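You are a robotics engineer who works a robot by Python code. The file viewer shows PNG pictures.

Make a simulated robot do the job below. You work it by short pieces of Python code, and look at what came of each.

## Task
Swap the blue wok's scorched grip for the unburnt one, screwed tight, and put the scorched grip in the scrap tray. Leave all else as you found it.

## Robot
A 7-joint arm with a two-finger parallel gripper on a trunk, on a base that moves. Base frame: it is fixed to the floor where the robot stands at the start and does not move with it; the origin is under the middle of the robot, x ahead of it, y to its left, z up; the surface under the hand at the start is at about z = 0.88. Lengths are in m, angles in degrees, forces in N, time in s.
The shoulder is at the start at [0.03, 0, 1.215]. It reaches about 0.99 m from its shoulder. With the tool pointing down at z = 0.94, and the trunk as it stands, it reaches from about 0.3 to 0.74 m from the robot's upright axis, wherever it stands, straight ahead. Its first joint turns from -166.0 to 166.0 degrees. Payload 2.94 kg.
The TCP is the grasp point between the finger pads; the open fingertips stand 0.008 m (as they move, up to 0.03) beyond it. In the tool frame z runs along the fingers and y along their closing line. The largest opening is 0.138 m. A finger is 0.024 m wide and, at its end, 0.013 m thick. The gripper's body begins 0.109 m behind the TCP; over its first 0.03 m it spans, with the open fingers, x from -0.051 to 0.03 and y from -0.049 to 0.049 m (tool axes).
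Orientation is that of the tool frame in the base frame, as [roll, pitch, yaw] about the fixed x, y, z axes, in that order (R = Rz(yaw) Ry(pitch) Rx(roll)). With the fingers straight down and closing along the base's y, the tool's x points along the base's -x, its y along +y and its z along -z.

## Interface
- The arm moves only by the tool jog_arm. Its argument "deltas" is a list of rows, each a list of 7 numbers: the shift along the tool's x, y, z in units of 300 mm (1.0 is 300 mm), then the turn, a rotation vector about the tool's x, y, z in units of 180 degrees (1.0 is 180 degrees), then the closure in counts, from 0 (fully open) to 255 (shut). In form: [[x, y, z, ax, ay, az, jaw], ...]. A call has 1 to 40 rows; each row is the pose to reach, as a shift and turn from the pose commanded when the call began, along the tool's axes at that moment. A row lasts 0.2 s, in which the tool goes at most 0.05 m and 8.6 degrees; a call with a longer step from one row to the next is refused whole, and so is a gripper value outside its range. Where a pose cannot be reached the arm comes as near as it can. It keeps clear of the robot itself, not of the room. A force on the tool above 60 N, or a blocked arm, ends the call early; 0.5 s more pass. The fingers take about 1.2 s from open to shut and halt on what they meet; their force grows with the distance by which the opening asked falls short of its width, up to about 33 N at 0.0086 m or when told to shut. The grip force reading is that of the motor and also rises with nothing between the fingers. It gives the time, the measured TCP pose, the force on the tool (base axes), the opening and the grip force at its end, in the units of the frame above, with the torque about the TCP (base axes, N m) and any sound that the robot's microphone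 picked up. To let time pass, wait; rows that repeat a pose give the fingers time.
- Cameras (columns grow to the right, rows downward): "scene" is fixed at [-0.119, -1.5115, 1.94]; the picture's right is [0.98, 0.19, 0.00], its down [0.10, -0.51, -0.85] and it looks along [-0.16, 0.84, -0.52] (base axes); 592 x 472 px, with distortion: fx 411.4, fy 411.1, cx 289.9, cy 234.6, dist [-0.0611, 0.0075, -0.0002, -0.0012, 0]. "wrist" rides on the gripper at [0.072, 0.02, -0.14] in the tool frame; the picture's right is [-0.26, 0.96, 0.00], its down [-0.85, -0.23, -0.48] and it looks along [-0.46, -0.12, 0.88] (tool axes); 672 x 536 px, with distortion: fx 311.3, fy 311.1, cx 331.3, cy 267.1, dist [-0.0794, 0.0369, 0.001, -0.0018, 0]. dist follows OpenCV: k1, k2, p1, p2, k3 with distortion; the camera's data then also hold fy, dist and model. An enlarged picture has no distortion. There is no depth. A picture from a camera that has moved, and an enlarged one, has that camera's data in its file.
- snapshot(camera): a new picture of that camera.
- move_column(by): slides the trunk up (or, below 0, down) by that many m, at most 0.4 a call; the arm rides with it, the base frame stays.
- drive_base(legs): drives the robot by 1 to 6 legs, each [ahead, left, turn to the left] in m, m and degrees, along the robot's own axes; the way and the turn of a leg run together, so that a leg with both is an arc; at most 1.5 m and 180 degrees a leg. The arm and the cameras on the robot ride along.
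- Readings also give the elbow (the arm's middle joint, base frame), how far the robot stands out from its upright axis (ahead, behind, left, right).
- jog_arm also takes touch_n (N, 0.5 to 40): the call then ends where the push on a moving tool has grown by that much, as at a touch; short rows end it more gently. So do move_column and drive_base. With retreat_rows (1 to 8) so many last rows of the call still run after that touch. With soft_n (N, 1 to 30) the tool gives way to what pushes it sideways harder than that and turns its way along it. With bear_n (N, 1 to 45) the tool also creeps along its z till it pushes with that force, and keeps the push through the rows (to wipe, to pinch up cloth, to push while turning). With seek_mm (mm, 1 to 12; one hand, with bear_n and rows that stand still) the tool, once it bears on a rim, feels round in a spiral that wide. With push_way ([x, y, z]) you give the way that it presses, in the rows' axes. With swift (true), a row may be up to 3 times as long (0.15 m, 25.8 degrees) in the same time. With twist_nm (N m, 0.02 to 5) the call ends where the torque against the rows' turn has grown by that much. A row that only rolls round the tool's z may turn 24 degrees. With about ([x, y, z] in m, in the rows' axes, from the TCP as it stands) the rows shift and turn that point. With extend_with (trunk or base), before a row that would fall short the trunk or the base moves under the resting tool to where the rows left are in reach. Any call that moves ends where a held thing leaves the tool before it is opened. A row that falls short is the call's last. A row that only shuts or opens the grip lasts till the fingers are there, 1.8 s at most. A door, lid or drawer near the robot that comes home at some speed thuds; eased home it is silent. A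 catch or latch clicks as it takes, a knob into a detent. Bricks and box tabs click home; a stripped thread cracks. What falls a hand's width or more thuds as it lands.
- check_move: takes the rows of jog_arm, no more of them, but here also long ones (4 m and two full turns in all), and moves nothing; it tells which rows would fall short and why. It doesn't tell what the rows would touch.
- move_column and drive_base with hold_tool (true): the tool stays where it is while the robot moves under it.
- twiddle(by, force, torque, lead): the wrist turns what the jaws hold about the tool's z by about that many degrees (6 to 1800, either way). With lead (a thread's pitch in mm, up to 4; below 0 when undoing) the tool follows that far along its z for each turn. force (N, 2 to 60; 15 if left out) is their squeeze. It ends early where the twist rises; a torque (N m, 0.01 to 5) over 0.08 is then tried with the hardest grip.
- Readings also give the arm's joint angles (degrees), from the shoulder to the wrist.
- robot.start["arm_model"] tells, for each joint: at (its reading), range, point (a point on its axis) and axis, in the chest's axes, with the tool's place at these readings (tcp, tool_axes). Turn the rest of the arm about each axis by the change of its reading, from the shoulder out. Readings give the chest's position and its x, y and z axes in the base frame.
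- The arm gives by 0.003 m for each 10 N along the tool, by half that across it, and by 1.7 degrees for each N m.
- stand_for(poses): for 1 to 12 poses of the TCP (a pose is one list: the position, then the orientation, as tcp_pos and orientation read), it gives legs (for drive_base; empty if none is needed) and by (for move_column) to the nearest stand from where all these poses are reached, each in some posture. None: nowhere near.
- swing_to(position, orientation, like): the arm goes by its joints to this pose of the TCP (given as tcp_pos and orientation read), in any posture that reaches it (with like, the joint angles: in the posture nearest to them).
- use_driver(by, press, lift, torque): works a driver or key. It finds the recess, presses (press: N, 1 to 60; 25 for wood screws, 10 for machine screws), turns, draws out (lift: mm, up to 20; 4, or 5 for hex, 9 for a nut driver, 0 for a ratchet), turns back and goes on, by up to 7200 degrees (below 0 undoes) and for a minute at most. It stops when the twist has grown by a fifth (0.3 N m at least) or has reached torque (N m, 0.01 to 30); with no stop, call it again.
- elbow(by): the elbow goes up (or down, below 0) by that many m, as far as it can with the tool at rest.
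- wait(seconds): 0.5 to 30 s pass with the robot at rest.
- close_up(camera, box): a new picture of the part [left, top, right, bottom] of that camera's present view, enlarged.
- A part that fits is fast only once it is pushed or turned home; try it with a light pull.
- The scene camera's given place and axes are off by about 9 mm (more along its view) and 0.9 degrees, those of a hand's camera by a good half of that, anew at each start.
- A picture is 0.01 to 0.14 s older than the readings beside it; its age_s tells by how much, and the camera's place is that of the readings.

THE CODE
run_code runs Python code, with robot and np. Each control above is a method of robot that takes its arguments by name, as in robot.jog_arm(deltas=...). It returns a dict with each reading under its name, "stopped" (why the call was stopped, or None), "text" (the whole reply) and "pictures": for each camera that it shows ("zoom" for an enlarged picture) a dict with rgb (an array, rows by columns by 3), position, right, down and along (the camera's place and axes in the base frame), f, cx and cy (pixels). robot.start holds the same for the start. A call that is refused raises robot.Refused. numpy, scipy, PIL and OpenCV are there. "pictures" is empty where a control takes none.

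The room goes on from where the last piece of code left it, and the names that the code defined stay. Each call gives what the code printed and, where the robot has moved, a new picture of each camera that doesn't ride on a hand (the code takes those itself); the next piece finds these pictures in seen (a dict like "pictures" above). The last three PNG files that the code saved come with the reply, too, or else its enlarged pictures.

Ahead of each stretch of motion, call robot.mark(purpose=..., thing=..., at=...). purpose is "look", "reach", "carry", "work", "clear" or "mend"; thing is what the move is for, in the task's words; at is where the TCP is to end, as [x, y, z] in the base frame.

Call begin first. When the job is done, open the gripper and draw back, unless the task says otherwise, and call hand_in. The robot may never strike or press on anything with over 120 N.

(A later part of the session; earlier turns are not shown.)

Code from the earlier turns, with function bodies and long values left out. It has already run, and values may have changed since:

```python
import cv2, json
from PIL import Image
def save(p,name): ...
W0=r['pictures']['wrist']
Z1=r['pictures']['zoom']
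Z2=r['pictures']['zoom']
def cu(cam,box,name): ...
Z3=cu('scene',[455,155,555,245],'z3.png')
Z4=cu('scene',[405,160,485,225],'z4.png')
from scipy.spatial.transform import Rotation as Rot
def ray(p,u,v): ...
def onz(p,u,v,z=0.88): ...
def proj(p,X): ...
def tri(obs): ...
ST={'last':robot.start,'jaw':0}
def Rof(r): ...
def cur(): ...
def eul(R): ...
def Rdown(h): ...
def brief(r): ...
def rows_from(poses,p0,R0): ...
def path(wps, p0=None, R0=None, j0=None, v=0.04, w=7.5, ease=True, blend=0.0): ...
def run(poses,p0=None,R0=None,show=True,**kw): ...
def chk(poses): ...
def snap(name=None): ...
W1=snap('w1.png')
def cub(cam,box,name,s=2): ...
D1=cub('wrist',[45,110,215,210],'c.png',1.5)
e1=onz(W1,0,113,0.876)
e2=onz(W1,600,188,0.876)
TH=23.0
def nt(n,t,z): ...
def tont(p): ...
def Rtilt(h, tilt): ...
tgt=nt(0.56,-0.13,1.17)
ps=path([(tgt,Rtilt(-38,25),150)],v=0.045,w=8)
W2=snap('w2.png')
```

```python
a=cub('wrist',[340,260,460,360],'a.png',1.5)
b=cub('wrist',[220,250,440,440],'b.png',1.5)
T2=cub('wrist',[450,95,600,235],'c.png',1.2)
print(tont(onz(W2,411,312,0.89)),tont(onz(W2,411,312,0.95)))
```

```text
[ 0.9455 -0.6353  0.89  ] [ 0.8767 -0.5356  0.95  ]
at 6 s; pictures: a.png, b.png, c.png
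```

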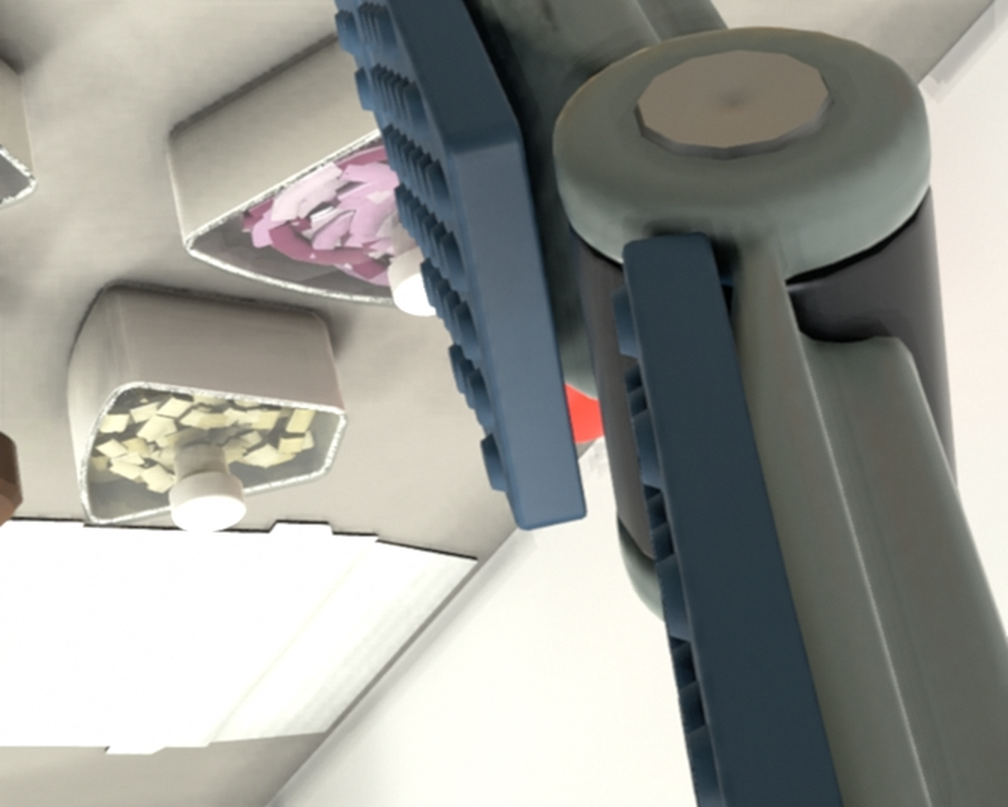

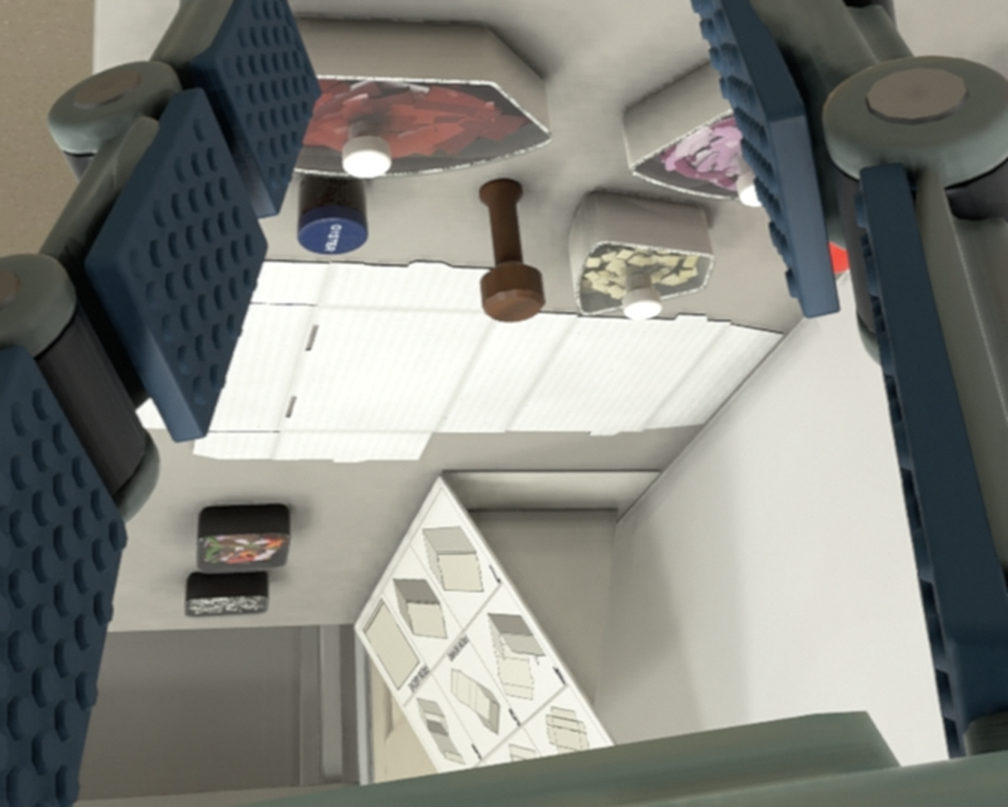

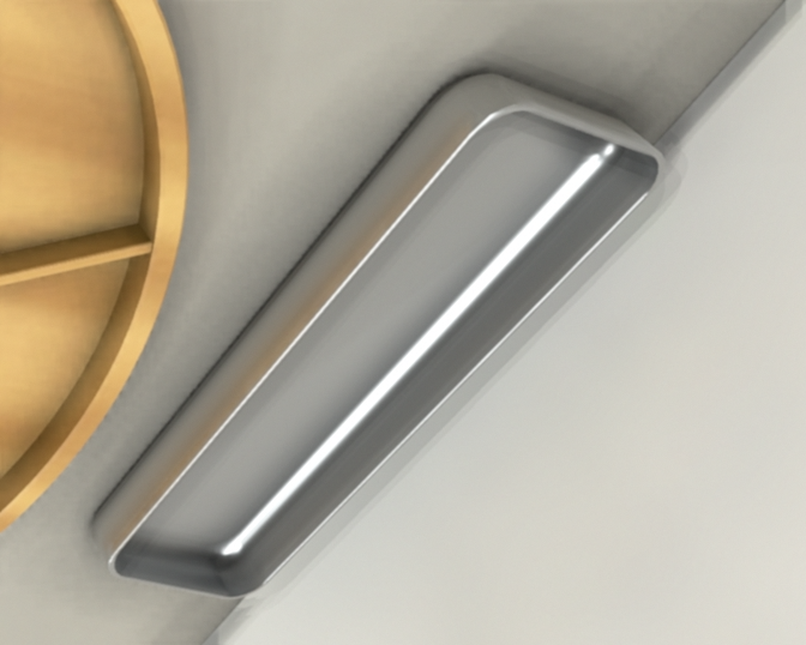

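```python
def hires(cam='wrist',nx=3,ny=3,s=3.0,box=None):
    Wd,Hd=(672,536) if cam=='wrist' else (592,472)
    if box is None: box=[0,0,Wd,Hd]
    xs=np.linspace(box[0],box[2],nx+1); ys=np.linspace(box[1],box[3],ny+1)
    tiles=[]
    for i in range(nx):
        for j in range(ny):
            b=[max(0,xs[i]-8),max(0,ys[j]-8),min(Wd,xs[i+1]+8),min(Hd,ys[j+1]+8)]
            tiles.append(robot.close_up(camera=cam,box=[int(x) for x in b])['pictures']['zoom'])
    f=(311.3 if cam=='wrist' else 411.4)*s
    x0=min(-t['cx']/t['f'] for t in tiles);x1=max((t['rgb'].shape[1]-t['cx'])/t['f'] for t in tiles)
    y0=min(-t['cy']/t['f'] for t in tiles);y1=max((t['rgb'].shape[0]-t['cy'])/t['f'] for t in tiles)
    Wb,Hb=int((x1-x0)*f),int((y1-y0)*f); cx=-x0*f; cy=-y0*f
    acc=np.zeros((Hb,Wb,3),np.float32);ww=np.zeros((Hb,Wb),np.float32)
    for t in tiles:
        k=f/t['f'];M=np.array([[k,0,cx-k*t['cx']],[0,k,cy-k*t['cy']]])
        h,w=t['rgb'].shape[:2]
        wt=np.minimum.outer(np.minimum(np.arange(h),np.arange(h)[::-1]),np.minimum(np.arange(w),np.arange(w)[::-1])).astype(np.float32).clip(0,20)+1e-3
        wi=cv2.warpAffine(wt,M,(Wb,Hb)); acc+=cv2.warpAffine(t['rgb'].astype(np.float32),M,(Wb,Hb),flags=cv2.INTER_CUBIC,borderMode=cv2.BORDER_REPLICATE)*wi[...,None]; ww+=wi
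    t=tiles[0]
    p={k:t[k] for k in ('position','right','down','along')}; p.update(f=f,cx=cx,cy=cy,rgb=(acc/np.maximum(ww,1e-6)[...,None]).clip(0,255).astype(np.uint8))
    p['tcp']=cur()
    return p
H2=hires(); save(H2,'h2.png'); print(H2['rgb'].shape)
AM=robot.start['arm_model']
def fk(q):
    R=Rot.identity(); T=np.zeros(3); pts=[];axs=[]
    for i in range(7):
        a=R.apply(AM['axis'][i]); p=R.apply(AM['point'][i])+T; pts.append(p);axs.append(a/np.linalg.norm(a))
        d=Rot.from_rotvec(axs[-1]*np.radians(q[i]-AM['at'][i])); R=d*R; T=d.apply(T-p)+p
    return R.apply(AM['tcp'])+T, R*Rot.from_matrix(np.array(AM['tool_axes']).T), np.array(pts),np.array(axs)
p,R,pts,_=fk(ST['last']['joint angles']); print(p+ST['last']['chest position'],eul(R),pts[3]+ST['last']['chest position'])
print('legs',tont(onz(W1,277,128,0)),tont(onz(W1,83,106,0)),tont(onz(W1,525,162,0)),tont(onz(W0,372,116,0)))
print('edge',tont(e1),tont(e2))
print('tray',[tont(onz(T2,u/1.2,v/1.2,0.90)) for u,v in [(497,108),(665,160),(250,603),(105,570)]])
print('drv',[tont(onz(D1,u/1.5,v/1.5,z)) for u,v,z in [(957,458,0.878),(530,402,0.887),(52,335,0.893)]])
print('things',tont([0.531,0.3138,0.9122]),tont([0.5115,0.4416,0.9322]),tont([0.679,0.3106,0.9309]),tont(onz(W1,316,241,0.912)),tont(onz(W1,306,293,0.888)))
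```

```text
(1689, 2127, 3)
[0.5646 0.0967 1.168 ] [179.9191  24.8251 142.0508] [0.1413 0.146  1.5257]
legs [0.5396 0.1202 0.    ] [ 0.5389 -0.6461  0.    ] [0.5365 1.1719 0.    ] [0.5424 0.0984 0.    ]
edge [ 0.4879 -0.1262  0.876 ] [0.4847 0.7521 0.876 ]
tray [array([ 0.8806, -0.1131,  0.9   ]), array([ 0.9496, -0.1145,  0.9   ]), array([ 0.9478, -0.3057,  0.9   ]), array([ 0.8725, -0.2993,  0.9   ])]
drv [array([0.5302, 0.1527, 0.878 ]), array([0.5271, 0.0519, 0.887 ]), array([ 0.5236, -0.0556,  0.893 ])]
things [0.6114 0.0814 0.9122] [0.6434 0.2066 0.9322] [0.7464 0.0206 0.9309] [0.6129 0.3228 0.912 ] [0.7229 0.315  0.888 ]
at 6 s; pictures: none, as the robot has not moved
```

```python
from scipy.optimize import least_squares
print('susan pin',tri([(W0,314,347),(W2,367.5,168)]))
pin=tri([(W0,314,347),(W2,367.5,168)])[0]
known=[([0.4305,0.3471,0.8782],Z1,250,400),([0.531,0.3138,0.9122],Z1,347,402),([0.5115,0.4416,0.9322],Z1,310,336),([0.679,0.3106,0.9309],Z1,474,397),(pin,Z2,402,195)]
def adj(p,x):
    q=dict(p);d=Rot.from_rotvec(x[:3])
    for k in('right','down','along'): q[k]=d.apply(p[k])
    q['position']=np.array(p['position'])+x[3:6]; return q
def res(x): return np.r_[np.concatenate([proj(adj(p,x),X)-[u,v] for X,p,u,v in known])/1.5,x[:3]/0.015,x[3:]/0.009]
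SX=least_squares(res,np.zeros(6)).x; print(SX,res(SX))
sc=lambda p:adj(p,SX)
X,e=tri([(sc(Z4),420,357),(W1,343,270)]);print('grip end',tont(X),e)
X,e=tri([(sc(Z1),236,313),(W1,316,241)]);print('hoisin',tont(X),e)
X,e=tri([(sc(Z3),150,352),(W1,306,293)]);print('block',tont(X),e)
for z in (0.95,0.96,0.97): print('screw',tont(onz(sc(Z4),355,289,z)))
save(H2,'h2.png')
```

```text
susan pin (array([0.7035, 0.0487, 0.9107]), [np.float64(0.00011608524537348741), np.float64(0.00011608524537346003)])
[ 0.0145  0.0061 -0.0102 -0.0032  0.0127 -0.0015] [ 0.8974  1.2665 -0.9668 -1.5636  0.3051  0.0815  1.349   1.1465 -1.5975
 -1.0385  0.968   0.4034 -0.6819 -0.36    1.4066 -0.1696]
grip end [0.638  0.3658 0.9475] [np.float64(5.25301821467977e-05), np.float64(5.253018214680944e-05)]
hoisin [0.6134 0.3229 0.9101] [np.float64(0.000321541952240947), np.float64(0.0003215419522410215)]
block [0.7226 0.3152 0.8872] [np.float64(0.0006797121906765894), np.float64(0.0006797121906767567)]
screw [0.6531 0.4769 0.95  ]
screw [0.6394 0.4586 0.96  ]
screw [0.6257 0.4403 0.97  ]
at 6 s; pictures: none, as the robot has not moved
```

```python
RNG=np.array(AM['range'])
def ik(p,R,q0,chest,head,wreg=0.02):
    Rh=Rot.from_euler('z',head,degrees=True); pc=Rh.inv().apply(np.array(p)-chest); Rc=Rh.inv()*R
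    mid=RNG.mean(1);half=(RNG[:,1]-RNG[:,0])/2
    def f(q):
        a,b,_,_=fk(q); return np.r_[(a-pc)*100,(b*Rc.inv()).as_rotvec()*30,wreg*((q-mid)/half)**3*3,wreg*(q-q0)/60]
    s=least_squares(f,np.clip(q0,RNG[:,0]+.1,RNG[:,1]-.1),bounds=(RNG[:,0],RNG[:,1]))
    a,b,pts,_=fk(s.x); return s.x,np.linalg.norm(a-pc),np.degrees((b*Rc.inv()).magnitude()),Rh.apply(pts)+chest
def Rdrv(psi,el): # fingers point along table heading psi (0 = +n, 90 = +t), el degrees below level; camera on top
    return Rtilt(TH+psi+180,-(90-el))
print(Rdrv(0,5).as_matrix())
for base in [(0.06,0.27),(0.05,0.20)]:
  ch=nt(*base,1.214)
  for psi,tt in [(0,0.0),(25,-0.06),(-15,0.03)]:
    q=np.array(ST['last']['joint angles'])+[50,0,0,0,0,0,0]
    print(base,psi)
    for nm,p,R in [('cur',*cur()),('grasp',nt(0.525,-0.02,0.893),Rdrv(88,50)),('mid',nt(0.52,-0.02,0.93),Rdrv(45,50)),('set',nt(0.50,tt,0.893),Rdrv(psi,50)),('lvl',nt(0.50,tt,0.893),Rdrv(psi,5)),('up',nt(0.50,0.2,1.12),Rdrv(psi,50)),('screw',nt(0.64,0.458,1.13),Rdrv(psi,90))]:
        q,ep,er,pts=ik(p,R,q,ch,23); print('   ',nm,q.round(0),round(ep,4),round(er,1),'elb',tont(pts[3]).round(2),'wr',tont(pts[5]).round(2))
```

```text
[[ 0.0802  0.3907  0.917 ]
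 [ 0.0341 -0.9205  0.3892]
 [ 0.9962  0.     -0.0872]]
(0.06, 0.27) 0
    cur [  9.  28. -38.  91.  12.  43.  15.] 0.0 0.0 elb [0.28 0.22 1.52] wr [ 0.5  -0.03  1.41]
    grasp [46. 69. -2. 63. 30. 81. 31.] 0.0 0.0 elb [0.33 0.02 1.31] wr [ 0.52 -0.19  1.1 ]
    mid [54. 51.  0. 97. 52. 53. 41.] 0.0 0.0 elb [0.27 0.03 1.42] wr [ 0.4  -0.14  1.14]
    set [ 37.  46. -13. 128. 122.  43.  17.] 0.0 0.0 elb [0.31 0.1  1.44] wr [ 0.33 -0.    1.1 ]
    lvl [ 83.  80.  17. 118. 107.  72. -21.] 0.0 0.0 elb [ 0.14 -0.09  1.25] wr [ 0.23 -0.    0.92]
    up [ 59.  -8.  41. 146.  88.  16.  81.] 0.0 0.0 elb [0.1  0.3  1.57] wr [0.33 0.2  1.33]
    screw [124. -61. 100.  73.  59.  90. 166.] 0.0 0.0 elb [0.29 0.52 1.38] wr [0.64 0.46 1.4 ]
(0.06, 0.27) 25
    cur [  9.  28. -38.  91.  12.  43.  15.] 0.0 0.0 elb [0.28 0.22 1.52] wr [ 0.5  -0.03  1.41]
    grasp [46. 69. -2. 63. 30. 81. 31.] 0.0 0.0 elb [0.33 0.02 1.31] wr [ 0.52 -0.19  1.1 ]
    mid [54. 51.  0. 97. 52. 53. 41.] 0.0 0.0 elb [0.27 0.03 1.42] wr [ 0.4  -0.14  1.14]
    set [ 61.  52.   4. 104.  67.  41.  37.] 0.0 0.0 elb [0.24 0.   1.41] wr [ 0.34 -0.13  1.1 ]
    lvl [86. 82. 20. 88. 66. 70. 18.] 0.0 0.0 elb [ 0.13 -0.09  1.23] wr [ 0.25 -0.17  0.92]
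    up [ 65.   1.  35. 139.  68.  34.  69.] 0.0 0.0 elb [0.12 0.25 1.57] wr [0.34 0.13 1.33]
    screw [-47.  45. -50.  73.  34.  77. 153.] 0.0 0.0 elb [0.29 0.45 1.45] wr [0.64 0.46 1.4 ]
(0.06, 0.27) -15
    cur [  9.  28. -38.  91.  12.  43.  15.] 0.0 0.0 elb [0.28 0.22 1.52] wr [ 0.5  -0.03  1.41]
    grasp [46. 69. -2. 63. 30. 81. 31.] 0.0 0.0 elb [0.33 0.02 1.31] wr [ 0.52 -0.19  1.1 ]
    mid [54. 51.  0. 97. 52. 53. 41.] 0.0 0.0 elb [0.27 0.03 1.42] wr [ 0.4  -0.14  1.14]
    set [  6.  51. -34. 136. 144.  53.  32.] 0.0 0.0 elb [0.39 0.22 1.42] wr [0.33 0.08 1.1 ]
    lvl [ 81.  87.  21. 128. 126.  84. -40.] 0.0 0.0 elb [ 0.16 -0.09  1.2 ] wr [0.24 0.1  0.92]
    up [ 46.  -9.  38. 147. 119.  -0.  69.] 0.0 0.0 elb [0.09 0.3  1.57] wr [0.33 0.25 1.33]
    screw [ 16.  53.  67.  73. 132. -83.  62.] 0.0 0.0 elb [0.38 0.22 1.42] wr [0.64 0.46 1.4 ]
(0.05, 0.2) 0
    cur [ -3.  24. -41.  97.   6.  42.  25.] 0.0 0.0 elb [0.25 0.19 1.53] wr [ 0.5  -0.03  1.41]
    grasp [39. 63. -4. 76. 35. 73. 29.] 0.0 0.0 elb [ 0.34 -0.02  1.34] wr [ 0.52 -0.19  1.1 ]
    mid [ 47.  46.  -1. 108.  61.  48.  36.] 0.0 0.0 elb [ 0.27 -0.01  1.44] wr [ 0.4  -0.14  1.14]
    set [ 18.  47. -22. 135. 134.  50.  18.] 0.0 0.0 elb [0.35 0.1  1.44] wr [ 0.33 -0.    1.1 ]
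    lvl [ 78.  83.  18. 125. 114.  77. -32.] 0.0 0.0 elb [ 0.17 -0.15  1.23] wr [ 0.23 -0.    0.92]
    up [ 43.  -8.  41. 146.  93.   6.  88.] 0.0 0.0 elb [0.08 0.23 1.57] wr [0.33 0.2  1.33]
    screw [ -56.   77. -102.   62.   84.  106.  172.] 0.0 0.0 elb [0.3  0.47 1.3 ] wr [0.64 0.46 1.4 ]
(0.05, 0.2) 25
    cur [ -3.  24. -41.  97.   6.  42.  25.] 0.0 0.0 elb [0.25 0.19 1.53] wr [ 0.5  -0.03  1.41]
    grasp [39. 63. -4. 76. 35. 73. 29.] 0.0 0.0 elb [ 0.34 -0.02  1.34] wr [ 0.52 -0.19  1.1 ]
    mid [ 47.  46.  -1. 108.  61.  48.  36.] 0.0 0.0 elb [ 0.27 -0.01  1.44] wr [ 0.4  -0.14  1.14]
    set [ 56.  49.   5. 115.  81.  36.  27.] 0.0 0.0 elb [ 0.25 -0.04  1.43] wr [ 0.34 -0.13  1.1 ]
    lvl [ 83.  80.  19. 100.  74.  67.   6.] 0.0 0.0 elb [ 0.14 -0.16  1.25] wr [ 0.25 -0.17  0.92]
    up [ 58.  -3.  41. 142.  76.  28.  73.] 0.0 0.0 elb [0.1  0.21 1.57] wr [0.34 0.13 1.33]
    screw [-49.  51. -50.  62.  37.  82. 161.] 0.0 0.0 elb [0.29 0.4  1.42] wr [0.64 0.46 1.4 ]
(0.05, 0.2) -15
    cur [ -3.  24. -41.  97.   6.  42.  25.] 0.0 0.0 elb [0.25 0.19 1.53] wr [ 0.5  -0.03  1.41]
    grasp [39. 63. -4. 76. 35. 73. 29.] 0.0 0.0 elb [ 0.34 -0.02  1.34] wr [ 0.52 -0.19  1.1 ]
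    mid [ 47.  46.  -1. 108.  61.  48.  36.] 0.0 0.0 elb [ 0.27 -0.01  1.44] wr [ 0.4  -0.14  1.14]
    set [-17.  57. -43. 141. 152.  57.  43.] 0.0 0.0 elb [0.39 0.27 1.39] wr [0.33 0.08 1.1 ]
    lvl [ 77.  93.  24. 132. 129.  91. -50.] 0.0 0.0 elb [ 0.18 -0.14  1.16] wr [0.24 0.1  0.92]
    up [  56.  118.   73.  147.  164.  115. -102.] 0.1049 32.5 elb [ 0.28 -0.04  1.04] wr [0.3  0.3  1.11]
    screw [ -21.  118.  147.   73.  164.  115. -132.] 0.1084 45.5 elb [0.38 0.34 1.07] wr [0.55 0.59 1.25]
at 6 s; pictures: none, as the robot has not moved
```

```python
def leg_to(xy,head):
    x,y,h=ST['last']['robot x, y, heading']; th=np.radians(head-h)
    D=Rot.from_euler('z',-(np.radians(h)+th/2)).apply([xy[0]-x,xy[1]-y,0])[:2]/np.sinc(th/2/np.pi)
    return [float(D[0]),float(D[1]),float(head-h)]
P1=nt(0.06,0.27,0)
L=leg_to(P1,TH); print(L)
robot.mark(purpose='reach',thing='screwdriver',at=cur()[0].tolist())
r=robot.drive_base(legs=[L],hold_tool=True); ST['last']=r; print(r['text'])
```

```text
[0.0061213582977932566, 0.2761519218872336, 22.9]
t: 12.4
tcp_pos: [0.5643, 0.0974, 1.1699]
orientation: [179.8, 24.8, 141.9]
contact_force: [0.5, 1.0, -0.3]
moment: [0.01, 0.0, -0.04]
grip_width: 0.0568
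grasp_force: 0.0
joint angles: [1.5, 31.0, -48.4, 90.9, 20.8, 44.6, 8.3]
elbow: [0.1819, 0.335, 1.5136]
trunk travel left (down, up): [-0.435, 0.019]
robot x, y, heading: [-0.05, 0.2697, 22.8]
stands out: [0.544, 0.283, 0.289, 0.439]
chest position: [-0.049, 0.2717, 1.2151]
chest axes: [[0.9214, 0.3887, -0.0001], [-0.3887, 0.9214, 0.0003], [0.0002, -0.0002, 1.0]]
at 12 s; pictures: scene
```

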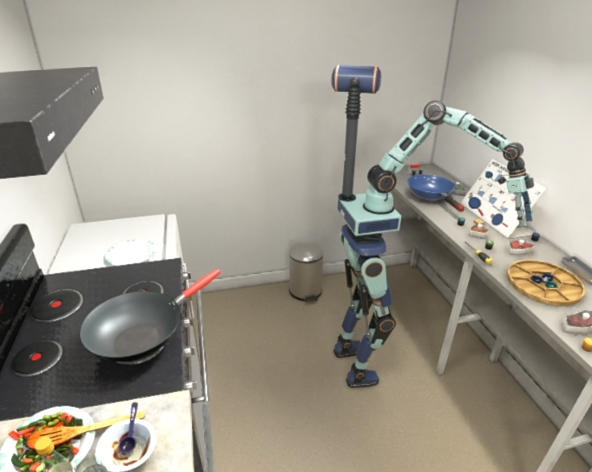

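```python
tgt=nt(0.535,-0.10,1.11)
ps=path([(tgt,Rtilt(-69,14),150)],v=0.045,w=8)
chk(ps)
robot.mark(purpose='reach',thing='screwdriver',at=tgt.tolist())
r=run(ps,show=False); brief(r)
W3=snap('w3.png'); H3=hires()
u,v=proj(W3,nt(0.92,-0.58,0.9)); print(u,v)
G3=cub('wrist',[int(u-70),int(v-56),int(u+70),int(v+56)],'a.png',1.5)
```

```text
every row is in reach
  stopped None
  t 14.0
  tcp_pos [0.5305, 0.1165, 1.1097]
  orientation [-179.9, 14.1, 110.7]
  contact_force [-0.5, -0.7, 0.5]
  moment [-0.01, -0.01, 0.0]
  grip_width 0.0568
  grasp_force 0.1
  joint angles [-0.6, 41.5, -53.4, 87.0, 25.4, 57.9, 38.0]
  elbow [0.2211, 0.3594, 1.4698]
  trunk travel left (down, up) [-0.435, 0.019]
  robot x, y, heading [-0.0501, 0.2698, 22.8]
591.7519306847897 316.7424944253994
at 14 s; pictures: scene, w3.png, a.png
```

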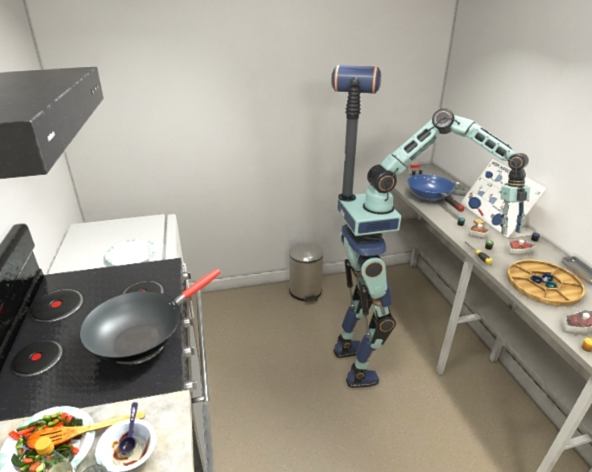

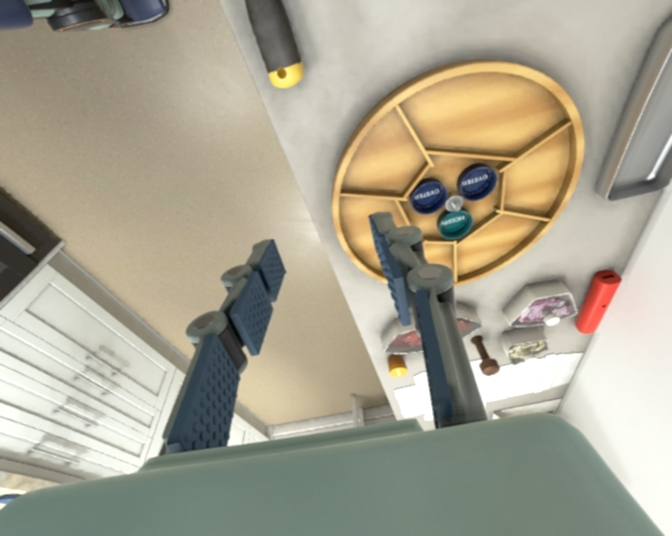

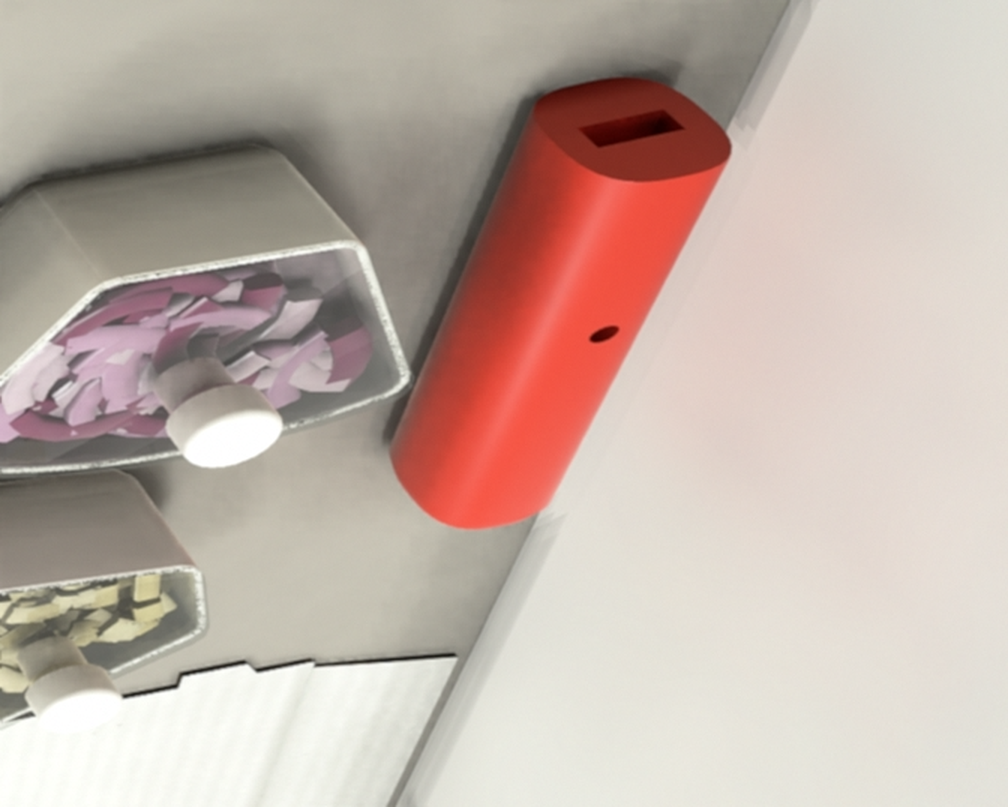

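```python
print('slot',tont(onz(G3,633/1.5,128/1.5,0.889)),'hole',tont(onz(G3,603/1.5,334/1.5,0.902)))
print('wall',tont(onz(G3,790/1.5,10/1.5,0.876)),tont(onz(G3,395/1.5,790/1.5,0.876)))
print('sides',tont(onz(G3,533/1.5,110/1.5,0.889)),tont(onz(G3,731/1.5,148/1.5,0.889)),tont(onz(G3,392/1.5,455/1.5,0.889)))
print('bowl',tont(onz(G3,360/1.5,243/1.5,0.91)),tont(onz(G3,410/1.5,385/1.5,0.91)))
print('drv hole',tri([(W3,282,74),(D1,92/1.5,350/1.5),(W0,361,207)]), tont(tri([(W3,282,74),(D1,92/1.5,350/1.5),(W0,361,207)])[0]))
Rg=Rdrv(88.2,50); pg=nt(0.525,-0.02,0.892)
pre=pg-0.075*Rg.apply([0,0,1])+[0,0,0.01]
ps=path([(pre,Rg,150)],v=0.045,w=8)
chk(ps)
robot.mark(purpose='reach',thing='screwdriver',at=pre.tolist())
r=run(ps,show=False); brief(r)
W4=snap('w4.png'); H4=hires()
```

```text
slot [ 0.9287 -0.4815  0.889 ] hole [ 0.9319 -0.5491  0.902 ]
wall [ 0.9683 -0.4674  0.876 ] [ 0.9688 -0.8711  0.876 ]
sides [ 0.9019 -0.465   0.889 ] [ 0.9559 -0.4991  0.889 ] [ 0.9024 -0.6106  0.889 ]
bowl [ 0.8517 -0.472   0.91  ] [ 0.8781 -0.5397  0.91  ]
drv hole (array([0.496 , 0.1695, 0.9084]), [np.float64(0.003969056387792896), np.float64(0.002582548351108928), np.float64(0.0032549900597177756)]) [ 0.5228 -0.0378  0.9084]
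every row is in reach
  stopped None
  t 16.2
  tcp_pos [0.5094, 0.1441, 0.9598]
  orientation [179.9, -40.1, 111.8]
  contact_force [-0.3, -0.1, 0.2]
  moment [-0.03, 0.01, 0.02]
  grip_width 0.0568
  grasp_force 0.1
  joint angles [39.0, 70.8, -25.9, 51.9, 46.5, 98.0, 26.0]
  elbow [0.312, 0.1717, 1.3043]
  trunk travel left (down, up) [-0.435, 0.019]
  robot x, y, heading [-0.0501, 0.2698, 22.8]
at 16 s; pictures: scene, w4.png
```

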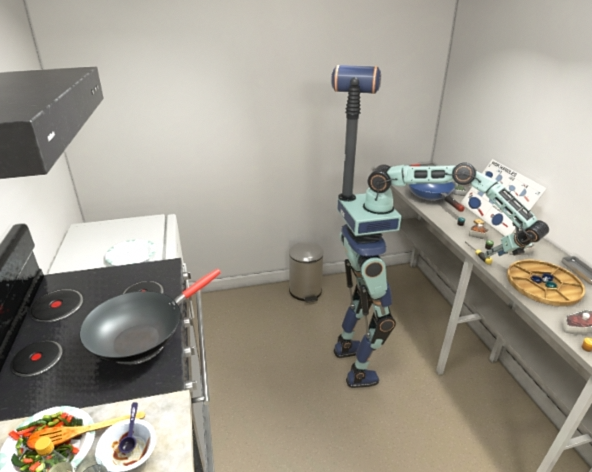

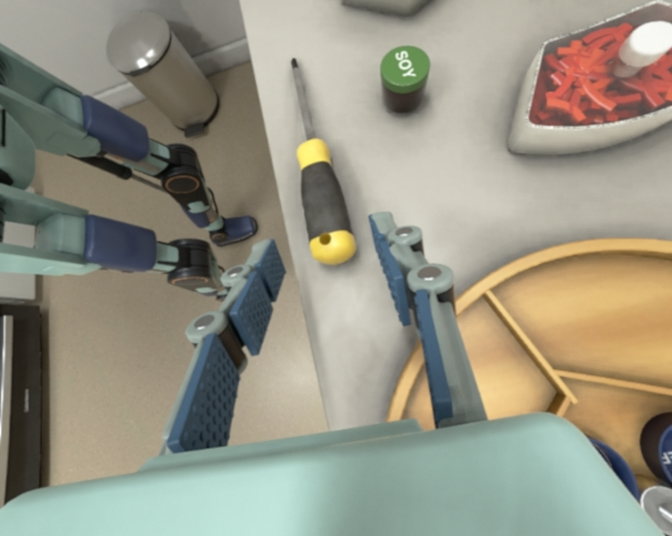

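```python
def crop(p,X,half=60,s=5):
    u,v=proj(p,X); M=np.array([[s,0,half*s-s*u],[0,s,half*s-s*v]])
    im=cv2.warpAffine(p['rgb'],M,(2*half*s,2*half*s),flags=cv2.INTER_CUBIC)
    return im,(u-half,v-half,s)
def sheet(items,name,size=300):
    ims=[];info=[]
    for p,X,wm in items:
        d=(np.array(X)-p['position'])@p['along']; half=wm/d*p['f']; s=size/2/half
        u,v=proj(p,X); M=np.array([[s,0,size/2-s*u],[0,s,size/2-s*v]])
        im=cv2.warpAffine(p['rgb'],M,(size,size),flags=cv2.INTER_CUBIC).copy()
        cv2.drawMarker(im,(size//2,size//2),(255,0,255),cv2.MARKER_CROSS,12,1)
        ims.append(im);info.append((p,u,v,s))
    while len(ims)%4: ims.append(np.zeros_like(ims[0]))
    Image.fromarray(np.vstack([np.hstack(ims[i:i+4]) for i in range(0,len(ims),4)])).save(name)
    def back(x,y):
        k=int(y//size)*4+int(x//size); p,u,v,s=info[k]; return (p,u+(x%size-size/2)/s,v+(y%size-size/2)/s)
    return back
tip=np.array([0.4305,0.3471,0.8782]); soy=np.array([0.531,0.3138,0.9122]); hole=np.array([0.496,0.1695,0.905]); pk=np.array([0.679,0.3106,0.9309])
bk=sheet([(W0,tip,.02),(D1,tip,.02),(H4,tip,.02),(H4,pk,.025),(W0,soy,.025),(W1,soy,.025),(H4,soy,.025),(W1,pk,.025),(W0,hole,.02),(D1,hole,.02),(H3,hole,.02),(H4,hole,.02),(W0,pin,.02),(H2,pin,.02),(H3,pin,.02),(H4,pin,.02)],'a.png')
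save(H4,'b.png')
```

```text
at 16 s; pictures: a.png
```

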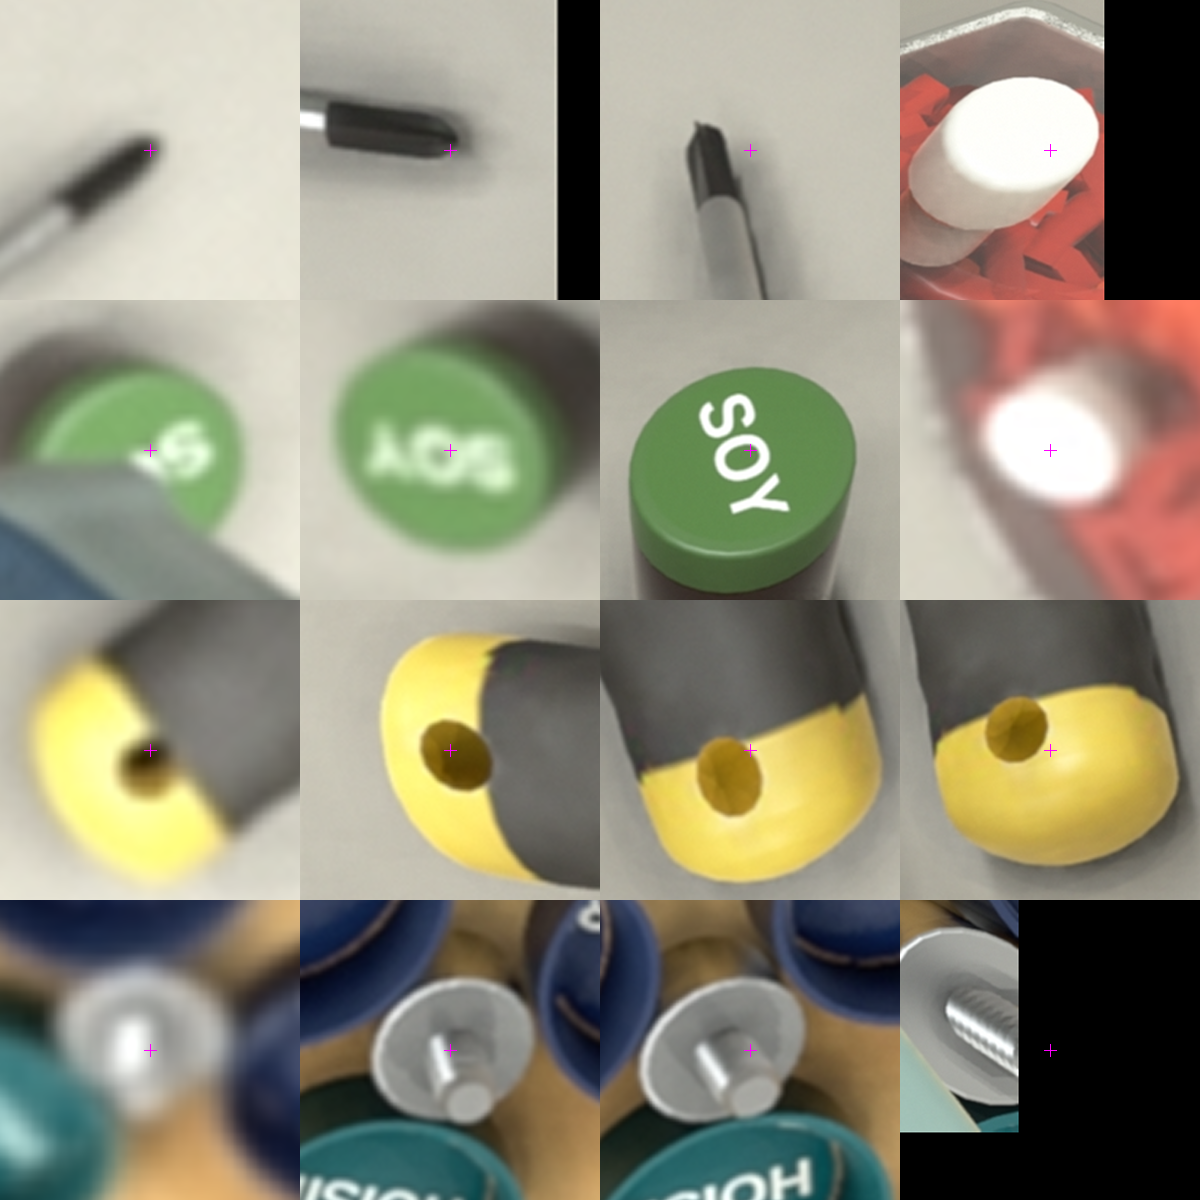

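```python
TR={}
TR['tip']=[bk(158,138),bk(460,139),bk(701,122)]
TR['band']=[bk(70,208),bk(328,122),bk(719,200)]
TR['pk']=[bk(1021,134),bk(1051,446),(W0,486,308)]
TR['soy']=[bk(443,453),bk(741,458)]
TR['soyS']=[bk(186,449),bk(491,459),bk(727,414)]
TR['hole']=[bk(147,769),bk(456,755),bk(729,776),bk(1016,730)]
TR['pindisc']=[bk(143,1030),bk(453,1049),bk(722,1048),bk(964,1012)]
TR['pintop']=[bk(469,1102),bk(756,1097)]
F4=cub('wrist',[225,190,435,358],'a.png',2)
Image.fromarray(np.hstack([cv2.resize(H2['rgb'][50:850,700:1600],None,fx=1,fy=1),cv2.resize(H3['rgb'][150:950,1000:1900],None,fx=1,fy=1)])).save('b.png')
print(F4['f'],F4['cx'],F4['cy'])
```

```text
981.0 339.3 246.8
at 16 s; pictures: a.png, b.png
```

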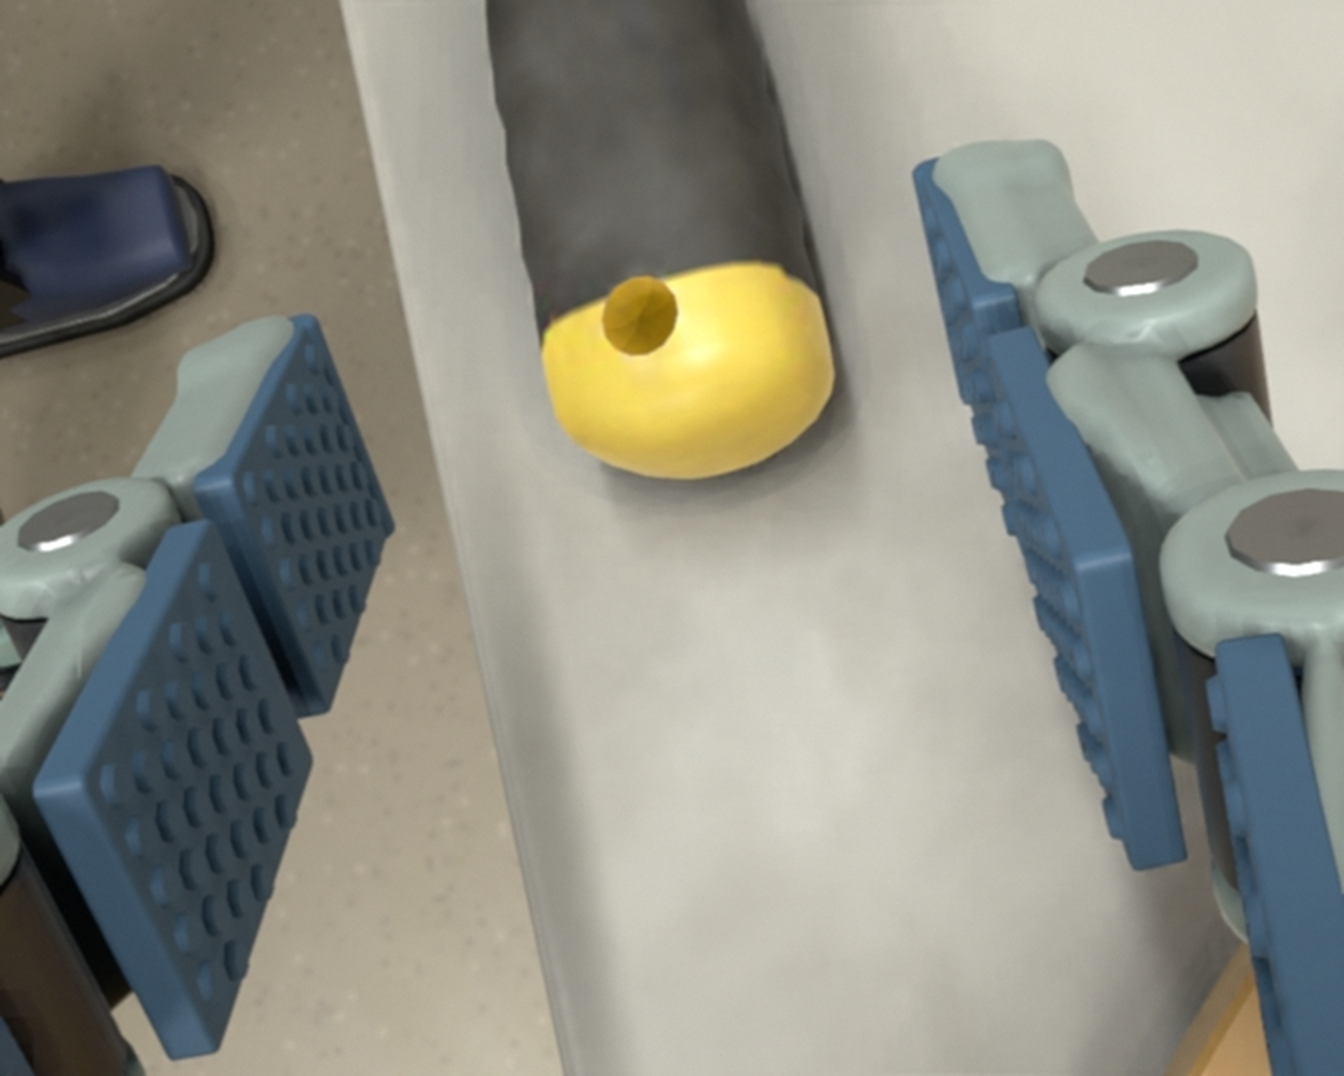

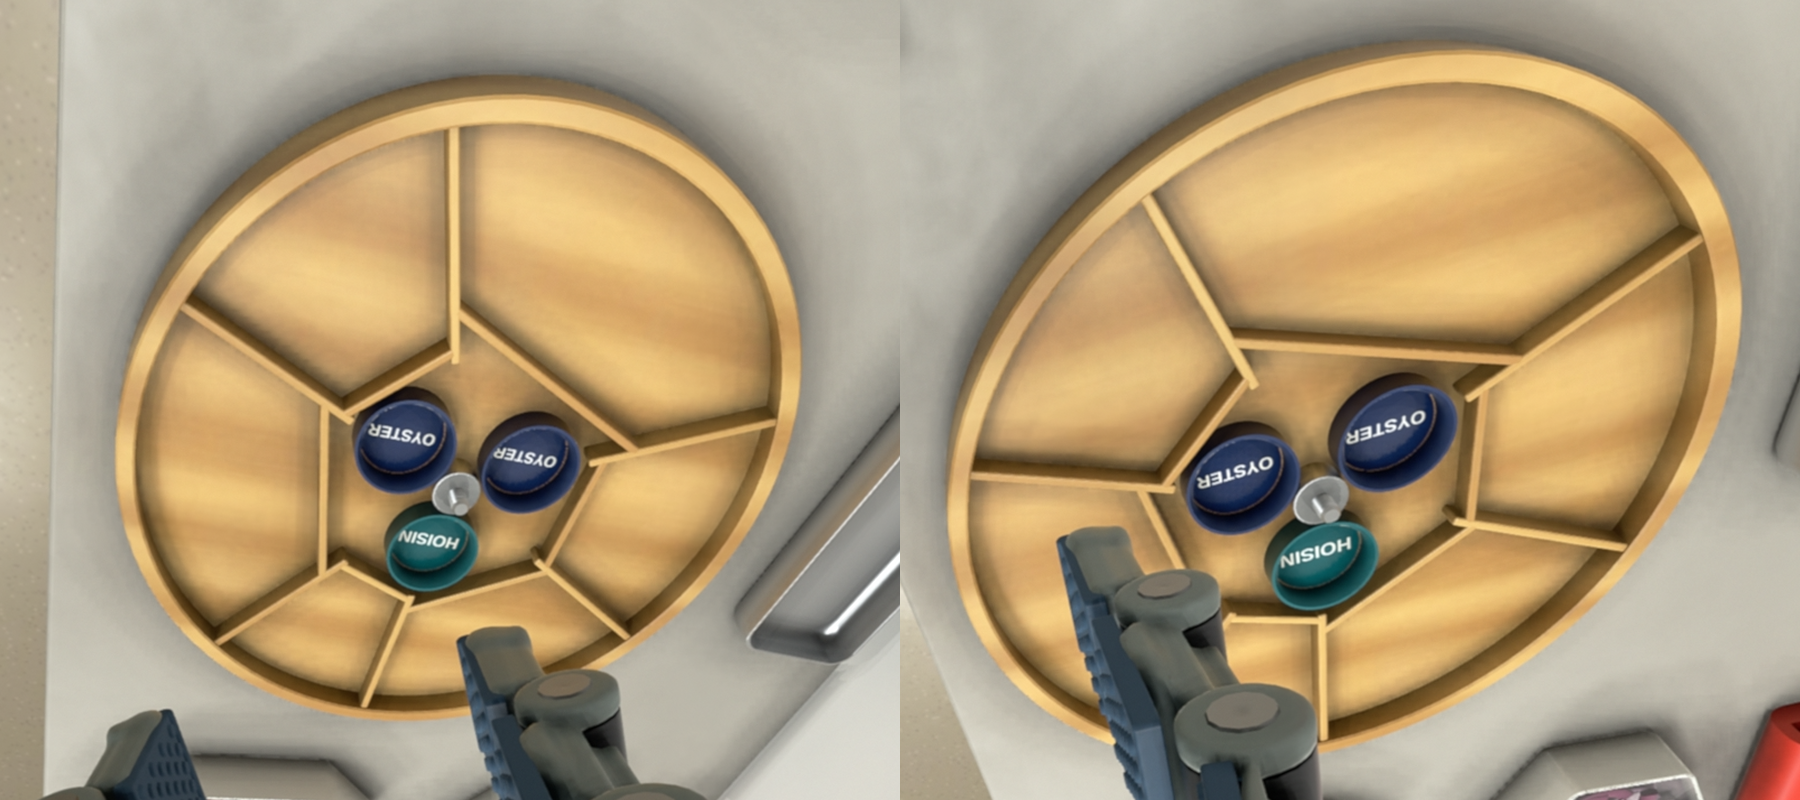

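```python
h2=lambda x,y:(H2,x+700,y+50); h3=lambda x,y:(H3,x+100,y+150)
TR['Ao']=[h2(453,129),h3(1146,200),(W4,487,292)]
TR['Ai']=[h2(455,361),h3(1255,386),(W4,575.5,402)]
TR['Bo']=[h2(773,423),h3(1701,238)]
TR['Bi']=[h2(590,464),h3(1468,398)]
TR['Co']=[h2(628,637),h3(1623,547)]
TR['Fo']=[h2(184,305),h3(972,476)]
TR['Fi']=[h2(351,418),h3(1173,489)]
R00=Rot.from_euler('xyz',robot.start['orientation'],degrees=True)
CM=R00.inv().as_matrix()@np.array([W0['right'],W0['down'],W0['along']]).T; CP=np.array([0.072,0.02,-0.14])
def cadj(p,x):
    C=np.array([p['right'],p['down'],p['along']]).T; C2=C@Rot.from_rotvec(x[:3]).as_matrix()
    q=dict(p); q['right'],q['down'],q['along']=C2.T; q['position']=np.array(p['position'])+C@CM.T@x[3:6]; return q
def toolcam(p,x=None):
    q=dict(p); q['right'],q['down'],q['along']=CM.T; q['position']=CP
    return cadj(q,HX if x is None else x)
def pres(p,X,u,v):
    o,d=ray(p,u,v); e=X-o; c=np.cross(d,e); return c
def fing(x,f):
    yh,zf,zr,hx,hy,hz=f; c=toolcam(F4,x)
    L=[([.012,-yh,zf],316,317),([-.012,-yh,zf],395,527),([.012,-yh,zr],232,476),([-.012,-yh,zr],327,710),([.012,yh,zf],913,168),([.012,yh,zr],975,298),([hx,-hy,hz],68,518),([hx,hy,hz],1141,266)]
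    return np.r_[np.concatenate([(proj(c,X)-[u/2,v/2])/2.0 for X,u,v in L]),(yh-0.029)/0.001]
def solve(TR,usef=True):
    keys=list(TR); X0=np.concatenate([tri(TR[k])[0] for k in keys])
    views={}
    for k in keys:
        for p,u,v in TR[k]: views.setdefault(tuple(np.round(p['position'],3)),len(views))
    nv=len(views)
    def f(z):
        x=z[:6]; out=[x[:3]/0.008,x[3:]/0.004]
        if usef: out.append(fing(x,z[6:12]))
        else: out.append(z[6:12]-F0)
        V=z[12:12+6*nv].reshape(nv,6); out+= [(V[:,:3]/0.0012).ravel(),(V[:,3:]/0.0005).ravel()]
        Xs=z[12+6*nv:].reshape(-1,3)
        for k,X in zip(keys,Xs):
            for p,u,v in TR[k]:
                q=cadj(p,x+V[views[tuple(np.round(p['position'],3))]]); out.append((proj(q,X)-[u,v])/(0.5 if p['f']<400 else 0.8*p['f']/934))
        return np.concatenate(out)
    F0=np.array([0.029,0.01,-0.015,0.014,0.04,-0.02])
    s=least_squares(f,np.r_[np.zeros(6),F0,np.zeros(6*nv),X0],loss='soft_l1',x_scale=0.01)
    cov=np.linalg.inv(s.jac.T@s.jac)
    print('mount rot deg',np.degrees(s.x[:3]),'pos',s.x[3:6],'sd',np.degrees(np.sqrt(np.diag(cov))[:3]),np.sqrt(np.diag(cov))[3:6],'cost',s.cost,len(s.fun)); print('fing',s.x[6:12])
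    print('views',s.x[12:12+6*nv].reshape(nv,6))
    return s.x[:6],dict(zip(keys,s.x[12+6*nv:].reshape(-1,3)))
HX,PT=solve(TR,False)
HX,PT=solve(TR,True)
for k in PT: print(k,tont(PT[k]))
```

```text
mount rot deg [-0.0098 -0.1282 -0.3818] pos [ 0.0025  0.0028 -0.0036] sd [0.1549 0.1124 0.1392] [0.0011 0.0012 0.001 ] cost 11.43222654400424 122
fing [ 0.029  0.01  -0.015  0.014  0.04  -0.02 ]
views [[ 0.0002  0.0003  0.0006 -0.0001  0.0002  0.0002]
 [-0.     -0.0001  0.0003 -0.      0.0001 -0.0001]
 [-0.0006 -0.0002 -0.001   0.     -0.0002 -0.0003]
 [ 0.0002  0.0009  0.0003  0.0001  0.0002 -0.0001]
 [ 0.0002 -0.001  -0.0004 -0.     -0.0003  0.0002]]
mount rot deg [ 0.0009 -0.1731 -0.4943] pos [ 0.0021  0.0041 -0.0035] sd [0.1472 0.1015 0.1138] [0.0009 0.0005 0.001 ] cost 21.85223173948046 133
fing [ 0.0298  0.0279 -0.0044  0.0139  0.0422 -0.0095]
views [[-0.0002 -0.      0.0006 -0.0002  0.      0.0002]
 [-0.0001  0.0001  0.0002 -0.0001  0.0001 -0.0001]
 [-0.0006 -0.0004 -0.0009  0.     -0.0004 -0.0003]
 [ 0.0005  0.001   0.0003  0.0004  0.0002 -0.0002]
 [ 0.0001 -0.0008 -0.0004 -0.0001 -0.0002  0.0003]]
tip [0.5275 0.1544 0.8856]
band [0.5274 0.1387 0.8885]
pk [0.7429 0.0245 0.9379]
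soy [0.6113 0.0808 0.9163]
soyS [0.6113 0.0895 0.9169]
hole [ 0.522  -0.0355  0.912 ]
pindisc [ 0.6692 -0.2303  0.9039]
pintop [ 0.669  -0.2297  0.9174]
Ao [ 0.6171 -0.0965  0.9065]
Ai [ 0.6464 -0.1714  0.9062]
Bo [ 0.8035 -0.1713  0.8969]
Bi [ 0.7266 -0.2057  0.9004]
Co [ 0.7924 -0.2934  0.909 ]
Fo [ 0.5378 -0.1712  0.91  ]
Fi [ 0.6111 -0.2026  0.9086]
at 16 s; pictures: none, as the robot has not moved
```

```python
W=lambda p:cadj(p,HX)
def ortho(p,n0,n1,t0,t1,z,ppm=4000,grid=0.01,name=None):
    # top view on plane z: n to the right, t upward
    ns=np.arange(n0,n1,1/ppm); ts=np.arange(t1,t0,-1/ppm); N,T=np.meshgrid(ns,ts); a=np.radians(TH)
    X=np.stack([N*np.cos(a)-T*np.sin(a),N*np.sin(a)+T*np.cos(a),np.full_like(N,z)],-1)-p['position']
    d=X@p['along']; x=X@p['right']/d; y=X@p['down']/d
    if p.get('dist') is not None:
        k1,k2,p1,p2,k3=p['dist']; r2=x*x+y*y; f=1+k1*r2+k2*r2*r2
        x,y=x*f+2*p1*x*y+p2*(r2+2*x*x), y*f+p1*(r2+2*y*y)+2*p2*x*y
    im=cv2.remap(p['rgb'],(p['f']*x+p['cx']).astype(np.float32),(p['f']*y+p['cy']).astype(np.float32),cv2.INTER_CUBIC)
    if grid:
        o=im.copy()
        for g in np.arange(np.ceil(n0/grid-1e-6)*grid,n1,grid):
            c=int(round((g-n0)*ppm)); cv2.line(o,(c,0),(c,im.shape[0]),(255,0,255),1)
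        for g in np.arange(np.ceil(t0/grid-1e-6)*grid,t1,grid):
            c=int(round((t1-g)*ppm)); cv2.line(o,(0,c),(im.shape[1],c),(255,0,255),1)
        im=cv2.addWeighted(im,0.7,o,0.3,0)
        for g in np.arange(np.ceil(n0/grid-1e-6)*grid,n1,grid*2): cv2.putText(im,'%d'%round(g*1000),(int((g-n0)*ppm)+1,12),0,0.4,(0,0,255),1)
        for g in np.arange(np.ceil(t0/grid-1e-6)*grid,t1,grid*2): cv2.putText(im,'%d'%round(g*1000),(1,int((t1-g)*ppm)-2),0,0.4,(0,0,255),1)
    if name: Image.fromarray(im).save(name)
    return im
Image.fromarray(np.hstack([ortho(W(p),0.47,0.57,-0.08,0.17,0.896) for p in (D1,H4,H3)])).save('a.png')
c=toolcam(F4)
def onx(c,u,v,x):
    o,d=ray(c,u,v); return o+d*(x-o[0])/d[0]
print([onx(c,u/2,v/2,0.012) for u,v in [(207,523),(85,785),(993,337),(1080,562),(1222,645)]])
```

```text
[array([ 0.012 , -0.0307, -0.012 ]), array([ 0.012 , -0.0311, -0.0451]), array([ 0.012 ,  0.0306, -0.0117]), array([ 0.012 ,  0.0313, -0.0444]), array([ 0.012 ,  0.037 , -0.0555])]
at 16 s; pictures: a.png
```

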